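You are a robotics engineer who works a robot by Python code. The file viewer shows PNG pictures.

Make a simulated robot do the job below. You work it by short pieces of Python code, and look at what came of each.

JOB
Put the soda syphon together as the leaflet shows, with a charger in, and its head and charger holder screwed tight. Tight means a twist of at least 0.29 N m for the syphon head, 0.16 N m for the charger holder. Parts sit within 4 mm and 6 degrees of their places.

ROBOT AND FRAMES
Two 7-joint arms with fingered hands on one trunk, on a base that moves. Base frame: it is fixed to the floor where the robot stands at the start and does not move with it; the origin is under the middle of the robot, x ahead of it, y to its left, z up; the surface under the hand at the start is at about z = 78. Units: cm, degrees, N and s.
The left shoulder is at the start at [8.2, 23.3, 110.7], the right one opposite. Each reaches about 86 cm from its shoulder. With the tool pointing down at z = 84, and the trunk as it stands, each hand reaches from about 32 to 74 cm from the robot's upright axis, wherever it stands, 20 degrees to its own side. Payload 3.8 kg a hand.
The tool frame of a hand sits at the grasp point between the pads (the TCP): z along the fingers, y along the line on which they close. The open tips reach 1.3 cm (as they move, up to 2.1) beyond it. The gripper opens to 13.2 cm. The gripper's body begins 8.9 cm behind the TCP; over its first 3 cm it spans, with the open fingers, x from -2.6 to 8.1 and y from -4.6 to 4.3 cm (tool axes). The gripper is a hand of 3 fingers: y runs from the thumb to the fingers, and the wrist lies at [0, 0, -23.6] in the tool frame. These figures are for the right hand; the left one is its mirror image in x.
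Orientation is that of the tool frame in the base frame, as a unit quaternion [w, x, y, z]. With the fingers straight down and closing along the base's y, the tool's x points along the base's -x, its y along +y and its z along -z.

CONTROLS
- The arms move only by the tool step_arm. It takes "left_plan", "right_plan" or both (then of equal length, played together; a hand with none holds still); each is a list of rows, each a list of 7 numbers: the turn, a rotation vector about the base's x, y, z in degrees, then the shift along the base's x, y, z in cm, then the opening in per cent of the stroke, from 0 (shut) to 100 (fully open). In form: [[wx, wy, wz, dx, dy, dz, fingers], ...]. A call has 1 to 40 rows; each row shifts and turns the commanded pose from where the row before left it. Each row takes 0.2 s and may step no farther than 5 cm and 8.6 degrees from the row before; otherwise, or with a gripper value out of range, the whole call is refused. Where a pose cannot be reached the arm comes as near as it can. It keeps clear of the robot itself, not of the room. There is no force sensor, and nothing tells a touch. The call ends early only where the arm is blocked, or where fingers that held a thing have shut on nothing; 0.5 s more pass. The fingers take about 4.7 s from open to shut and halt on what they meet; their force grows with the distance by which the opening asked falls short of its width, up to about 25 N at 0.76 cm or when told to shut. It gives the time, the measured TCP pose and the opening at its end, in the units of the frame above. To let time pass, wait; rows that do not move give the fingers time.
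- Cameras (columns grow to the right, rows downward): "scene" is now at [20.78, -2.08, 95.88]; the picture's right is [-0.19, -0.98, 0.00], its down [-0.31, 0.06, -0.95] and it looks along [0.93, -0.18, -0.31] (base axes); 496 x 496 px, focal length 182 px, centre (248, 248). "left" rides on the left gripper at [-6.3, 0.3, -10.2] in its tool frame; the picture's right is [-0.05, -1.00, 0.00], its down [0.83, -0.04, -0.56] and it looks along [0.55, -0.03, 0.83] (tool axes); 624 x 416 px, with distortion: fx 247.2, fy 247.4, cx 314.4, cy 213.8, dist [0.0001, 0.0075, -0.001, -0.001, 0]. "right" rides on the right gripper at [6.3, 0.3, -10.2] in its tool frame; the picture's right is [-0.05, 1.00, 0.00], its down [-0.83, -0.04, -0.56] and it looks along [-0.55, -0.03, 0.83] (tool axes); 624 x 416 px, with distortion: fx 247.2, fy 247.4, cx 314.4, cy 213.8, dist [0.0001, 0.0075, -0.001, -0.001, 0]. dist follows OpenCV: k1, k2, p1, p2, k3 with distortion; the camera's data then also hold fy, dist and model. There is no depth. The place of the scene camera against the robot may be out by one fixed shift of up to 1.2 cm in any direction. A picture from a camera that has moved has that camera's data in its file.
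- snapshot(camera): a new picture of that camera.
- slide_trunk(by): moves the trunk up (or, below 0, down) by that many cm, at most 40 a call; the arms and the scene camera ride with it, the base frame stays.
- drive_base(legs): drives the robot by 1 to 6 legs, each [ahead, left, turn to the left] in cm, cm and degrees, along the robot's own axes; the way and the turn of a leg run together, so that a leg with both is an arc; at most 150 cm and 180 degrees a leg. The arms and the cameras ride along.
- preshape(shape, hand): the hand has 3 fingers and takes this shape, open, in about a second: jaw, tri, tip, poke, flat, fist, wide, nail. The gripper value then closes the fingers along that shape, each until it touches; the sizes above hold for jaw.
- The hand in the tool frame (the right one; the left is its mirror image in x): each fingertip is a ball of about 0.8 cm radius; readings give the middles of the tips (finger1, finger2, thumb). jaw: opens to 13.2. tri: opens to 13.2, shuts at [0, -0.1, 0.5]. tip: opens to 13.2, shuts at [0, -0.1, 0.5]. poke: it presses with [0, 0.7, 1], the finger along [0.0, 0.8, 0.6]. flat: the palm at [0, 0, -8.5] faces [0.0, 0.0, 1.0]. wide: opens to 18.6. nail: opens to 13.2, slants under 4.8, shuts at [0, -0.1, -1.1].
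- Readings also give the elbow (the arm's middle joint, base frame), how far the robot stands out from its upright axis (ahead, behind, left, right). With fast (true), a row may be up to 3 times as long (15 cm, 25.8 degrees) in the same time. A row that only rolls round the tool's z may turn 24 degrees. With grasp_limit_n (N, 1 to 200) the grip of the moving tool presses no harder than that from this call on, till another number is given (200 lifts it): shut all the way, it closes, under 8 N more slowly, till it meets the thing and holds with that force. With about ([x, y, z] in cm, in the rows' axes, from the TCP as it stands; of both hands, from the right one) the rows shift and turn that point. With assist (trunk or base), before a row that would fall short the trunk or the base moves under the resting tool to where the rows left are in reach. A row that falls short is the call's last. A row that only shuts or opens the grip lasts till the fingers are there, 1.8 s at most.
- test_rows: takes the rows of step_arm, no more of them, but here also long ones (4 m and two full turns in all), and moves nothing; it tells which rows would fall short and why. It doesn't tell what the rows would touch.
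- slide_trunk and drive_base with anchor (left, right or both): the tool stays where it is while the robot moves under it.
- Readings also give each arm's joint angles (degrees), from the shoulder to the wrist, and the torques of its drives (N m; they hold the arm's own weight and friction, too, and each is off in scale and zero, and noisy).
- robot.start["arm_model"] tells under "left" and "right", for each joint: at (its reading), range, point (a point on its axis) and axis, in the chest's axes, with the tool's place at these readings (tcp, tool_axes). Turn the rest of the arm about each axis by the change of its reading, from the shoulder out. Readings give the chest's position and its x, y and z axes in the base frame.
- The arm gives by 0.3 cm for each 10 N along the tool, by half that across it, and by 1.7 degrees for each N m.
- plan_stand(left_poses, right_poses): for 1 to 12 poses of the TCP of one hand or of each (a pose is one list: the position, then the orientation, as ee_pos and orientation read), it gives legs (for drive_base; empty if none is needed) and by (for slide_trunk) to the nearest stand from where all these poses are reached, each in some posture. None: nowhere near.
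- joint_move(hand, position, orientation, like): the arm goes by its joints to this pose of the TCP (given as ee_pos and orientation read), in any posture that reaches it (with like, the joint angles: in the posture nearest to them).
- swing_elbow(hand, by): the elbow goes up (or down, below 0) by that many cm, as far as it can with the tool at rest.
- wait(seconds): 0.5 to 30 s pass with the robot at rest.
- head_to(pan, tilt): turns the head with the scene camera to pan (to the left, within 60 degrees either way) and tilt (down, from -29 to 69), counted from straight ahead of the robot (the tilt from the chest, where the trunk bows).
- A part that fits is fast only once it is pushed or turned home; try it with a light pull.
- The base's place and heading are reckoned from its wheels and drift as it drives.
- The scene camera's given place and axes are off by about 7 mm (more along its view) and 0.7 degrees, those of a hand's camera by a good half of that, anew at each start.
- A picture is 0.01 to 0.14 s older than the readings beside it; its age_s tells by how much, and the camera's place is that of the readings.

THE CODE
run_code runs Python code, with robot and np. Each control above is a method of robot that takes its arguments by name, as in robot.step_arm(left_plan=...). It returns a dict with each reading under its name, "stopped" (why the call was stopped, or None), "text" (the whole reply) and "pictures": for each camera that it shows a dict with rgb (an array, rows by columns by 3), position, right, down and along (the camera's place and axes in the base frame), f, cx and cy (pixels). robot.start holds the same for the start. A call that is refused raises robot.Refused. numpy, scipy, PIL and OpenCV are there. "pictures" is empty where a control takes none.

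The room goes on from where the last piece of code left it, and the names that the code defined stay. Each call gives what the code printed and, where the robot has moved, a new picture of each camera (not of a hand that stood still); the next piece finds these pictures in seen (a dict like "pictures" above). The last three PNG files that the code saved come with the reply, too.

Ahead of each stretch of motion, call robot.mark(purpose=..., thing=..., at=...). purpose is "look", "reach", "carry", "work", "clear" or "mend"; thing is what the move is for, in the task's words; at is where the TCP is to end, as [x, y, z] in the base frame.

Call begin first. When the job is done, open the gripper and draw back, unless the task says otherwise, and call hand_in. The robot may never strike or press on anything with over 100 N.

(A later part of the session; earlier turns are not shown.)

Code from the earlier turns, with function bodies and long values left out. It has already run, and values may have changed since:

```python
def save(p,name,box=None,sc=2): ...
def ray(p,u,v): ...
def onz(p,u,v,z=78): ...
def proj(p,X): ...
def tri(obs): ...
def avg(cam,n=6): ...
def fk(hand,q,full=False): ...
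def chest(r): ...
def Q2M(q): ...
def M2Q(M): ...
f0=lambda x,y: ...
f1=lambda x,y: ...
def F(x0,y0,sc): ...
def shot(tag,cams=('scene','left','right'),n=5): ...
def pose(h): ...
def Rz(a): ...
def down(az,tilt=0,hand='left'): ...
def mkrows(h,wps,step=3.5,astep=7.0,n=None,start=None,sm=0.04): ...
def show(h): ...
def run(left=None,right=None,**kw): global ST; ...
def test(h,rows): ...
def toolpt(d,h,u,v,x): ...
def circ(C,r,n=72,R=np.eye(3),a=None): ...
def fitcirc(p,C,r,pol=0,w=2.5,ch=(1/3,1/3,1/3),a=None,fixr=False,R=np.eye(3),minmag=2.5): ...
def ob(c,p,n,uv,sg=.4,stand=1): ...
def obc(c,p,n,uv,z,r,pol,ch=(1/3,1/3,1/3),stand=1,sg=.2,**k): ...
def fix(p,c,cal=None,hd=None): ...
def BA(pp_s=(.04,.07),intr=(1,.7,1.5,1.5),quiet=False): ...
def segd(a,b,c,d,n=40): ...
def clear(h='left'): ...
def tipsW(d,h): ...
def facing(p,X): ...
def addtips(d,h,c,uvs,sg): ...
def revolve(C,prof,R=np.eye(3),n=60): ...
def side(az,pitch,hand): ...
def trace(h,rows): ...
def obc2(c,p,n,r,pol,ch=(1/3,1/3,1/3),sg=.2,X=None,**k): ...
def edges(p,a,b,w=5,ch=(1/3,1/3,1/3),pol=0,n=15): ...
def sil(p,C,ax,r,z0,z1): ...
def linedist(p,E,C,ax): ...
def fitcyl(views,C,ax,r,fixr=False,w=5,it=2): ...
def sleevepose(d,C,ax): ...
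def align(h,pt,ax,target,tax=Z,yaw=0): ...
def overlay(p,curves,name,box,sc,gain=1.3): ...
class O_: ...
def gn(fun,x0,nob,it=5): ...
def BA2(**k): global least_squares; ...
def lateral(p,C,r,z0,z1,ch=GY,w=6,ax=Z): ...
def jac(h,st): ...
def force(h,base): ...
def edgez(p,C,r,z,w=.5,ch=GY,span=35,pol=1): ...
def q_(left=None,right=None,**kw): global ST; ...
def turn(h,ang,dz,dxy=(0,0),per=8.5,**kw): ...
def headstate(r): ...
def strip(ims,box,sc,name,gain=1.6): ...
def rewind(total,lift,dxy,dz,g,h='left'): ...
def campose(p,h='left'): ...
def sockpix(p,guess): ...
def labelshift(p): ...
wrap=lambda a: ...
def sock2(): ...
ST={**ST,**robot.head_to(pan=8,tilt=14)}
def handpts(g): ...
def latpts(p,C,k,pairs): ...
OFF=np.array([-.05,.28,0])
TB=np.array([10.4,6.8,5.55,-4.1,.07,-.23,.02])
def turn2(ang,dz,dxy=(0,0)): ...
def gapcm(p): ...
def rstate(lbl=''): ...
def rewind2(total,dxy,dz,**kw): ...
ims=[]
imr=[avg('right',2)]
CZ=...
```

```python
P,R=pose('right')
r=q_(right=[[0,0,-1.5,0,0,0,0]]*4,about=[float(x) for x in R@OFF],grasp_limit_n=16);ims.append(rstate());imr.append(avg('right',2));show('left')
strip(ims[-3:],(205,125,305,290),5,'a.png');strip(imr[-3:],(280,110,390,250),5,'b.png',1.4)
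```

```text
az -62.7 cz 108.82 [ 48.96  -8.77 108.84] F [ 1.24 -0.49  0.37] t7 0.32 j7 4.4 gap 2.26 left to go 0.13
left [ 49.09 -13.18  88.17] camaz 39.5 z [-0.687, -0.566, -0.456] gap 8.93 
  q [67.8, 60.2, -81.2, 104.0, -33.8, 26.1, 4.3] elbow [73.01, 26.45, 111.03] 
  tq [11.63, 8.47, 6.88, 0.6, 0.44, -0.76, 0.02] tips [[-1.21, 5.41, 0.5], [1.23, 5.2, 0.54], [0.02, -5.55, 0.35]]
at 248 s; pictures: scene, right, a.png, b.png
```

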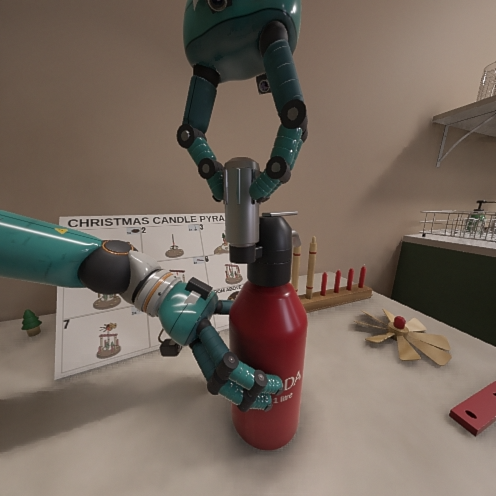

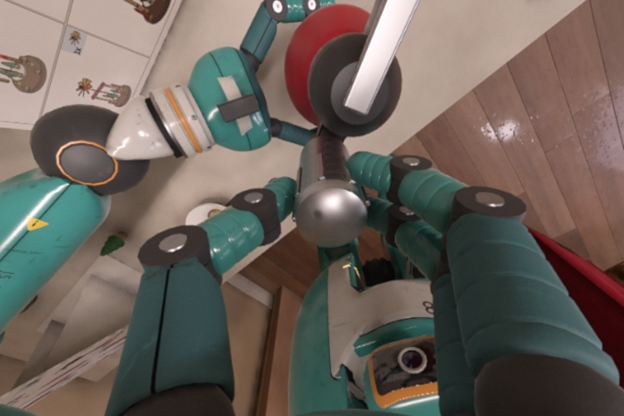

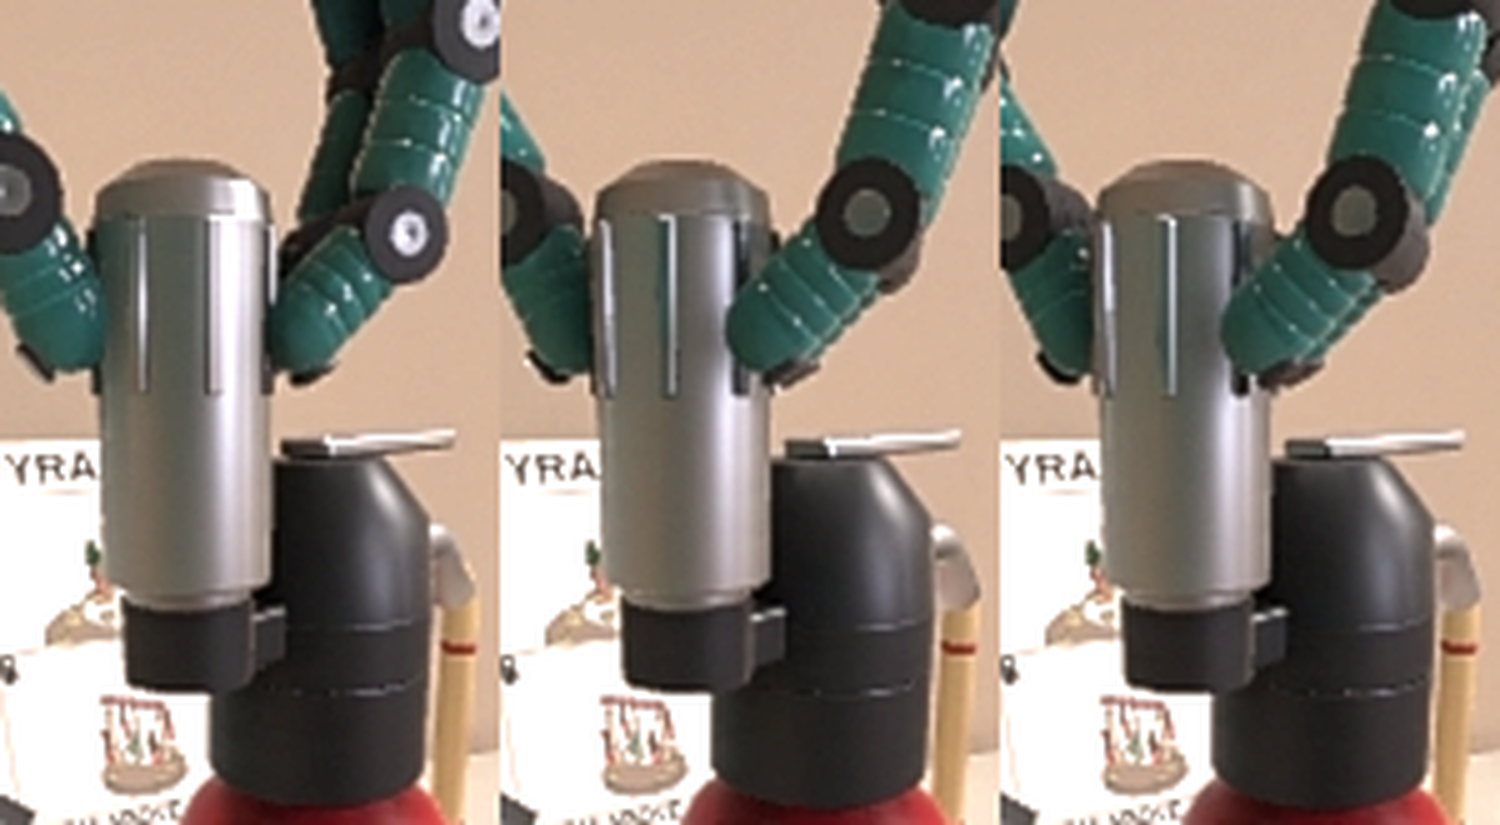

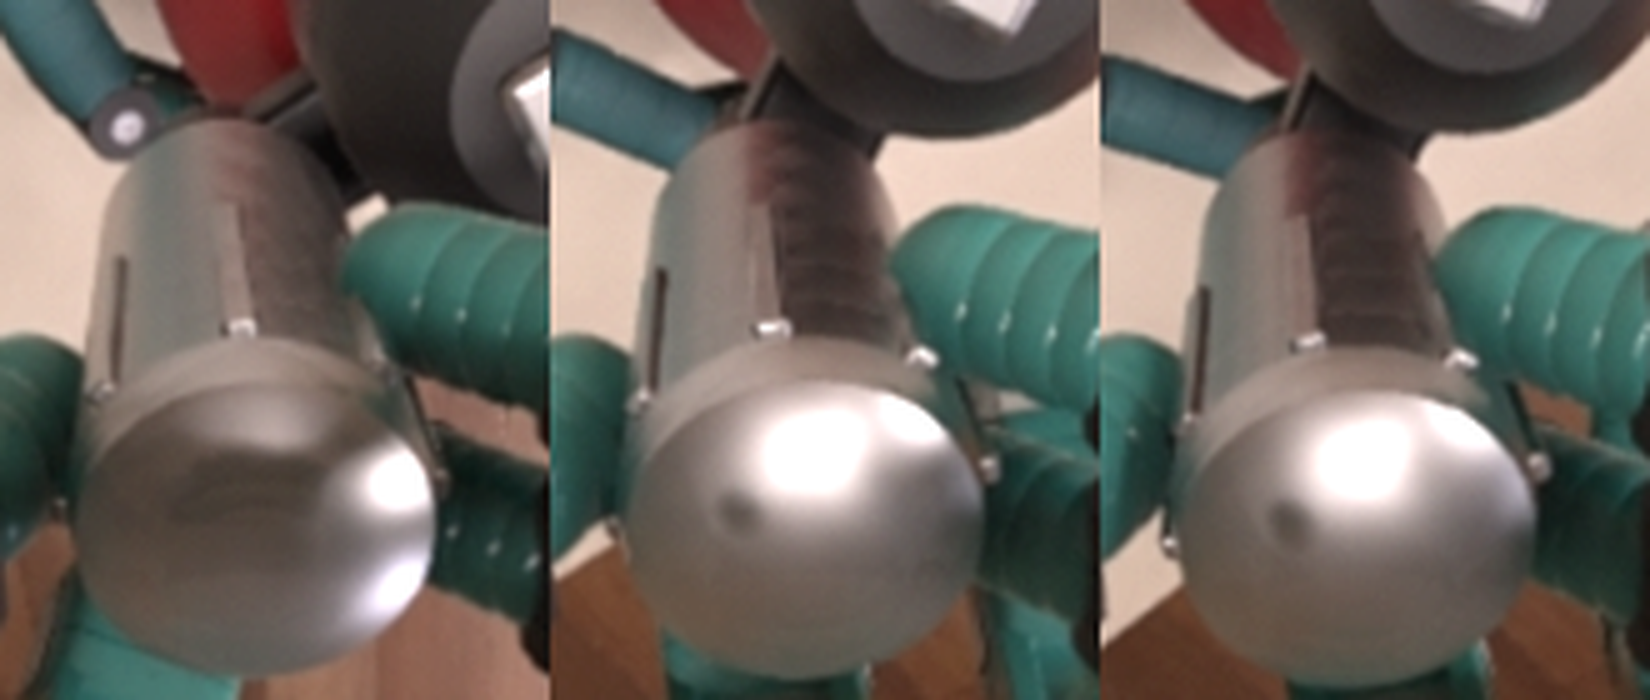

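```python
robot.mark(purpose="clear",thing="soda syphon",at=[43,-20,119])
r=run(right=[[0,0,0,0,0,0,48]])
P,R=pose('right')
rr=mkrows('right',[(P+[0,0,8],None,70)],n=7)
r=run(right=rr,left=[[0,0,0,0,0,0,100]]*7)
if ST['left_finger_gap']>12.5:
    P,R=pose('left')
    ll=mkrows('left',[(P-R[:,2]*9+[0,0,1],down(40,56),100),([60,-3,103],down(40,35),100)],n=12)
    rr=mkrows('right',[([43,-21,119],None,100)],n=12)
    r=run(left=ll,right=rr);clear()
K0=shot('K0');overlay(K0['scene'],[],'a.png',(140,120,400,470),4,1.5)
```

```text
right [ 48.95  -8.73 108.84] camaz -63.2 z [-0.002, -0.003, -1.0] gap 6.26 
  q [126.9, 34.4, -87.4, 94.1, -60.9, 81.8, 5.0] elbow [22.47, -22.32, 135.5] 
  tq [10.55, 7.65, 5.42, -4.38, 0.01, -0.09, -0.06] tips [[1.27, 3.9, 0.52], [-1.17, 3.97, 0.52], [0.06, -3.95, 0.35]]
stopped: None ['time_s: 249.1', "right joints allow a turn about the tool's z of: [210.0, -180.0]", 'robot x, y, heading: [20.83, 17.67, -50.6]', 'chest position: [20.51, 18.28, 117.45]']
left [ 49.14 -13.21  88.16] camaz 40.1 z [-0.682, -0.572, -0.457] gap 13.17 
  q [68.2, 60.7, -81.3, 104.6, -34.0, 25.3, 4.8] elbow [73.04, 26.32, 111.09] 
  tq [11.27, 6.71, 5.97, 2.15, 0.31, 0.02, -0.07] tips [[-1.23, 7.31, 0.48], [1.2, 7.42, 0.52], [-0.02, -7.51, 0.4]]
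right [ 48.98  -8.71 116.96] camaz -63.2 z [-0.002, -0.003, -1.0] gap 9.11 
  q [133.5, 35.5, -84.1, 86.5, -54.5, 90.6, 0.9] elbow [21.35, -20.35, 138.41] 
  tq [9.89, 8.1, 4.93, -4.63, 0.09, -0.11, -0.02] tips [[1.21, 5.34, 0.49], [-1.21, 5.38, 0.64], [-0.03, -5.48, 0.36]]
stopped: None ['time_s: 250.9', "left joints allow a turn about the tool's z of: [200.0, -250.0]", "right joints allow a turn about the tool's z of: [210.0, -180.0]", 'robot x, y, heading: [20.83, 17.67, -50.6]', 'chest position: [20.58, 18.26, 117.41]']
left [ 59.86  -3.13 102.9 ] camaz 39.9 z [-0.438, -0.37, -0.819] gap 13.17 
  q [100.5, 86.8, -89.1, 116.7, -50.7, 53.5, 38.2] elbow [72.46, 35.11, 127.65] 
  tq [8.97, 3.28, 5.76, -1.37, 0.38, -0.14, -0.12] tips [[-1.23, 7.31, 0.48], [1.2, 7.42, 0.52], [-0.02, -7.51, 0.4]]
right [ 43.11 -21.04 118.88] camaz -63.2 z [-0.001, -0.002, -1.0] gap 13.18 
  q [129.1, 51.1, -85.2, 87.1, -57.6, 96.6, -13.6] elbow [13.81, -25.12, 137.7] 
  tq [10.14, 4.94, 4.86, -4.14, 0.03, -0.06, 0.04] tips [[1.11, 7.37, 0.46], [-1.19, 7.44, 0.54], [0.02, -7.45, 0.41]]
stopped: None ['time_s: 253.7', "left joints allow a turn about the tool's z of: [220.0, -160.0]", "right joints allow a turn about the tool's z of: [220.0, -160.0]", 'robot x, y, heading: [20.83, 17.67, -50.6]', 'chest position: [20.59, 18.32, 117.61]']
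{'leaflet': (np.float64(23.5), np.float64(23.7)), 'rod': (np.float64(22.6), np.float64(24.7)), 'candleleaf': (np.float64(41.4), np.float64(25.8)), 'bottle': (np.float64(46.4), np.float64(34.1))}
at 254 s; pictures: scene, right, left, a.png
```

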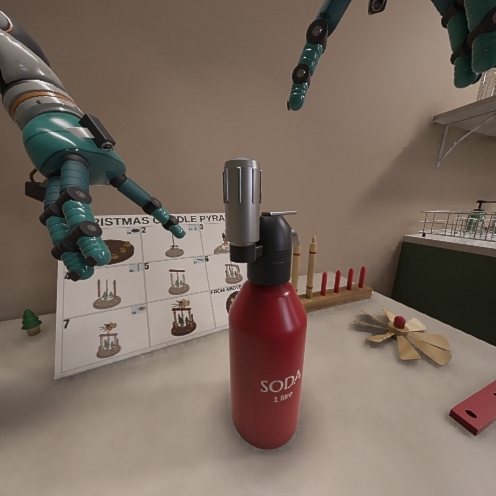

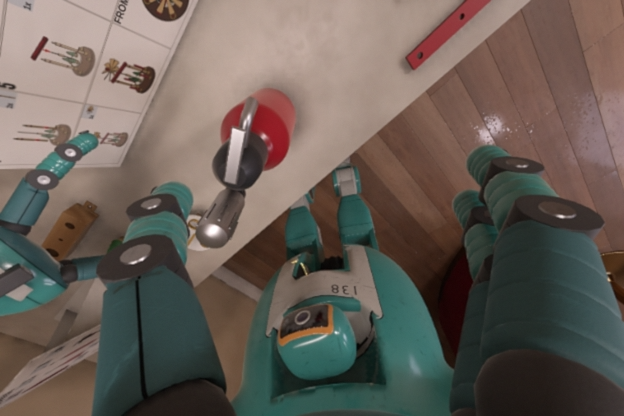

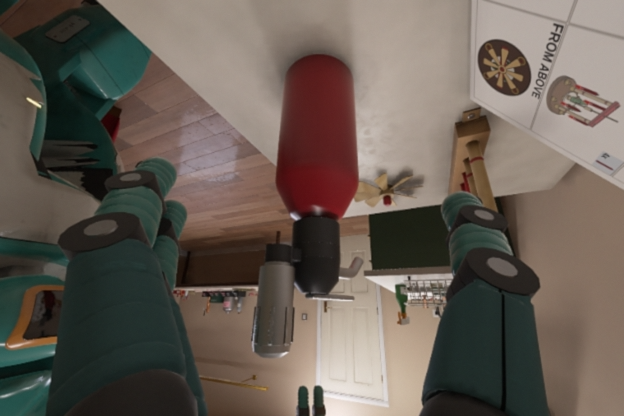

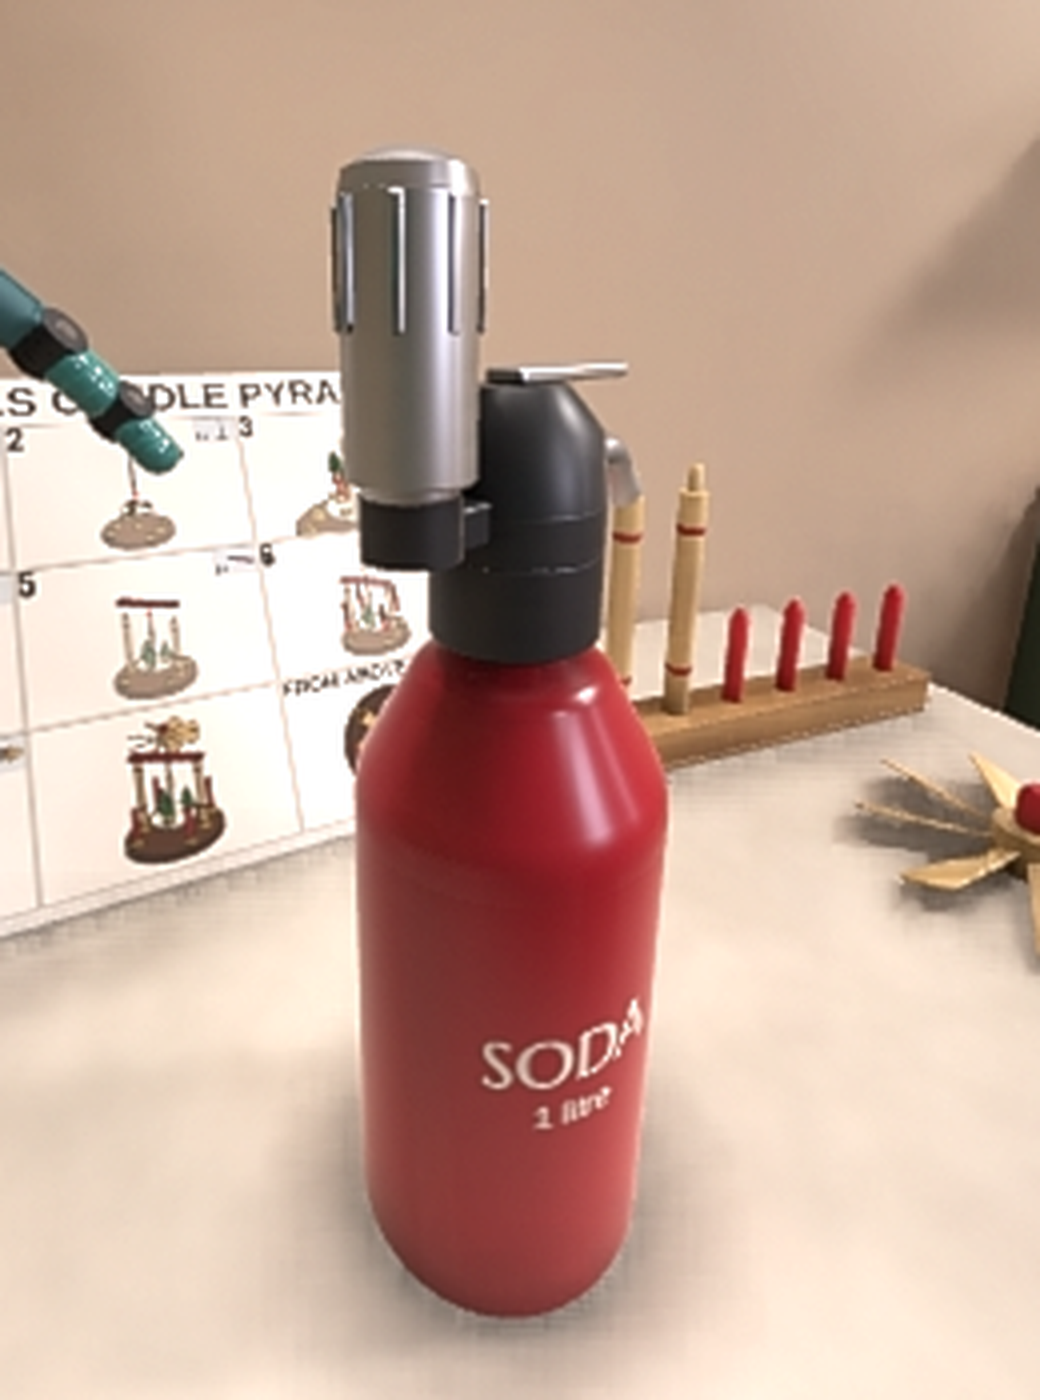

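Request:
hand_in()

```text
Handed in.
```

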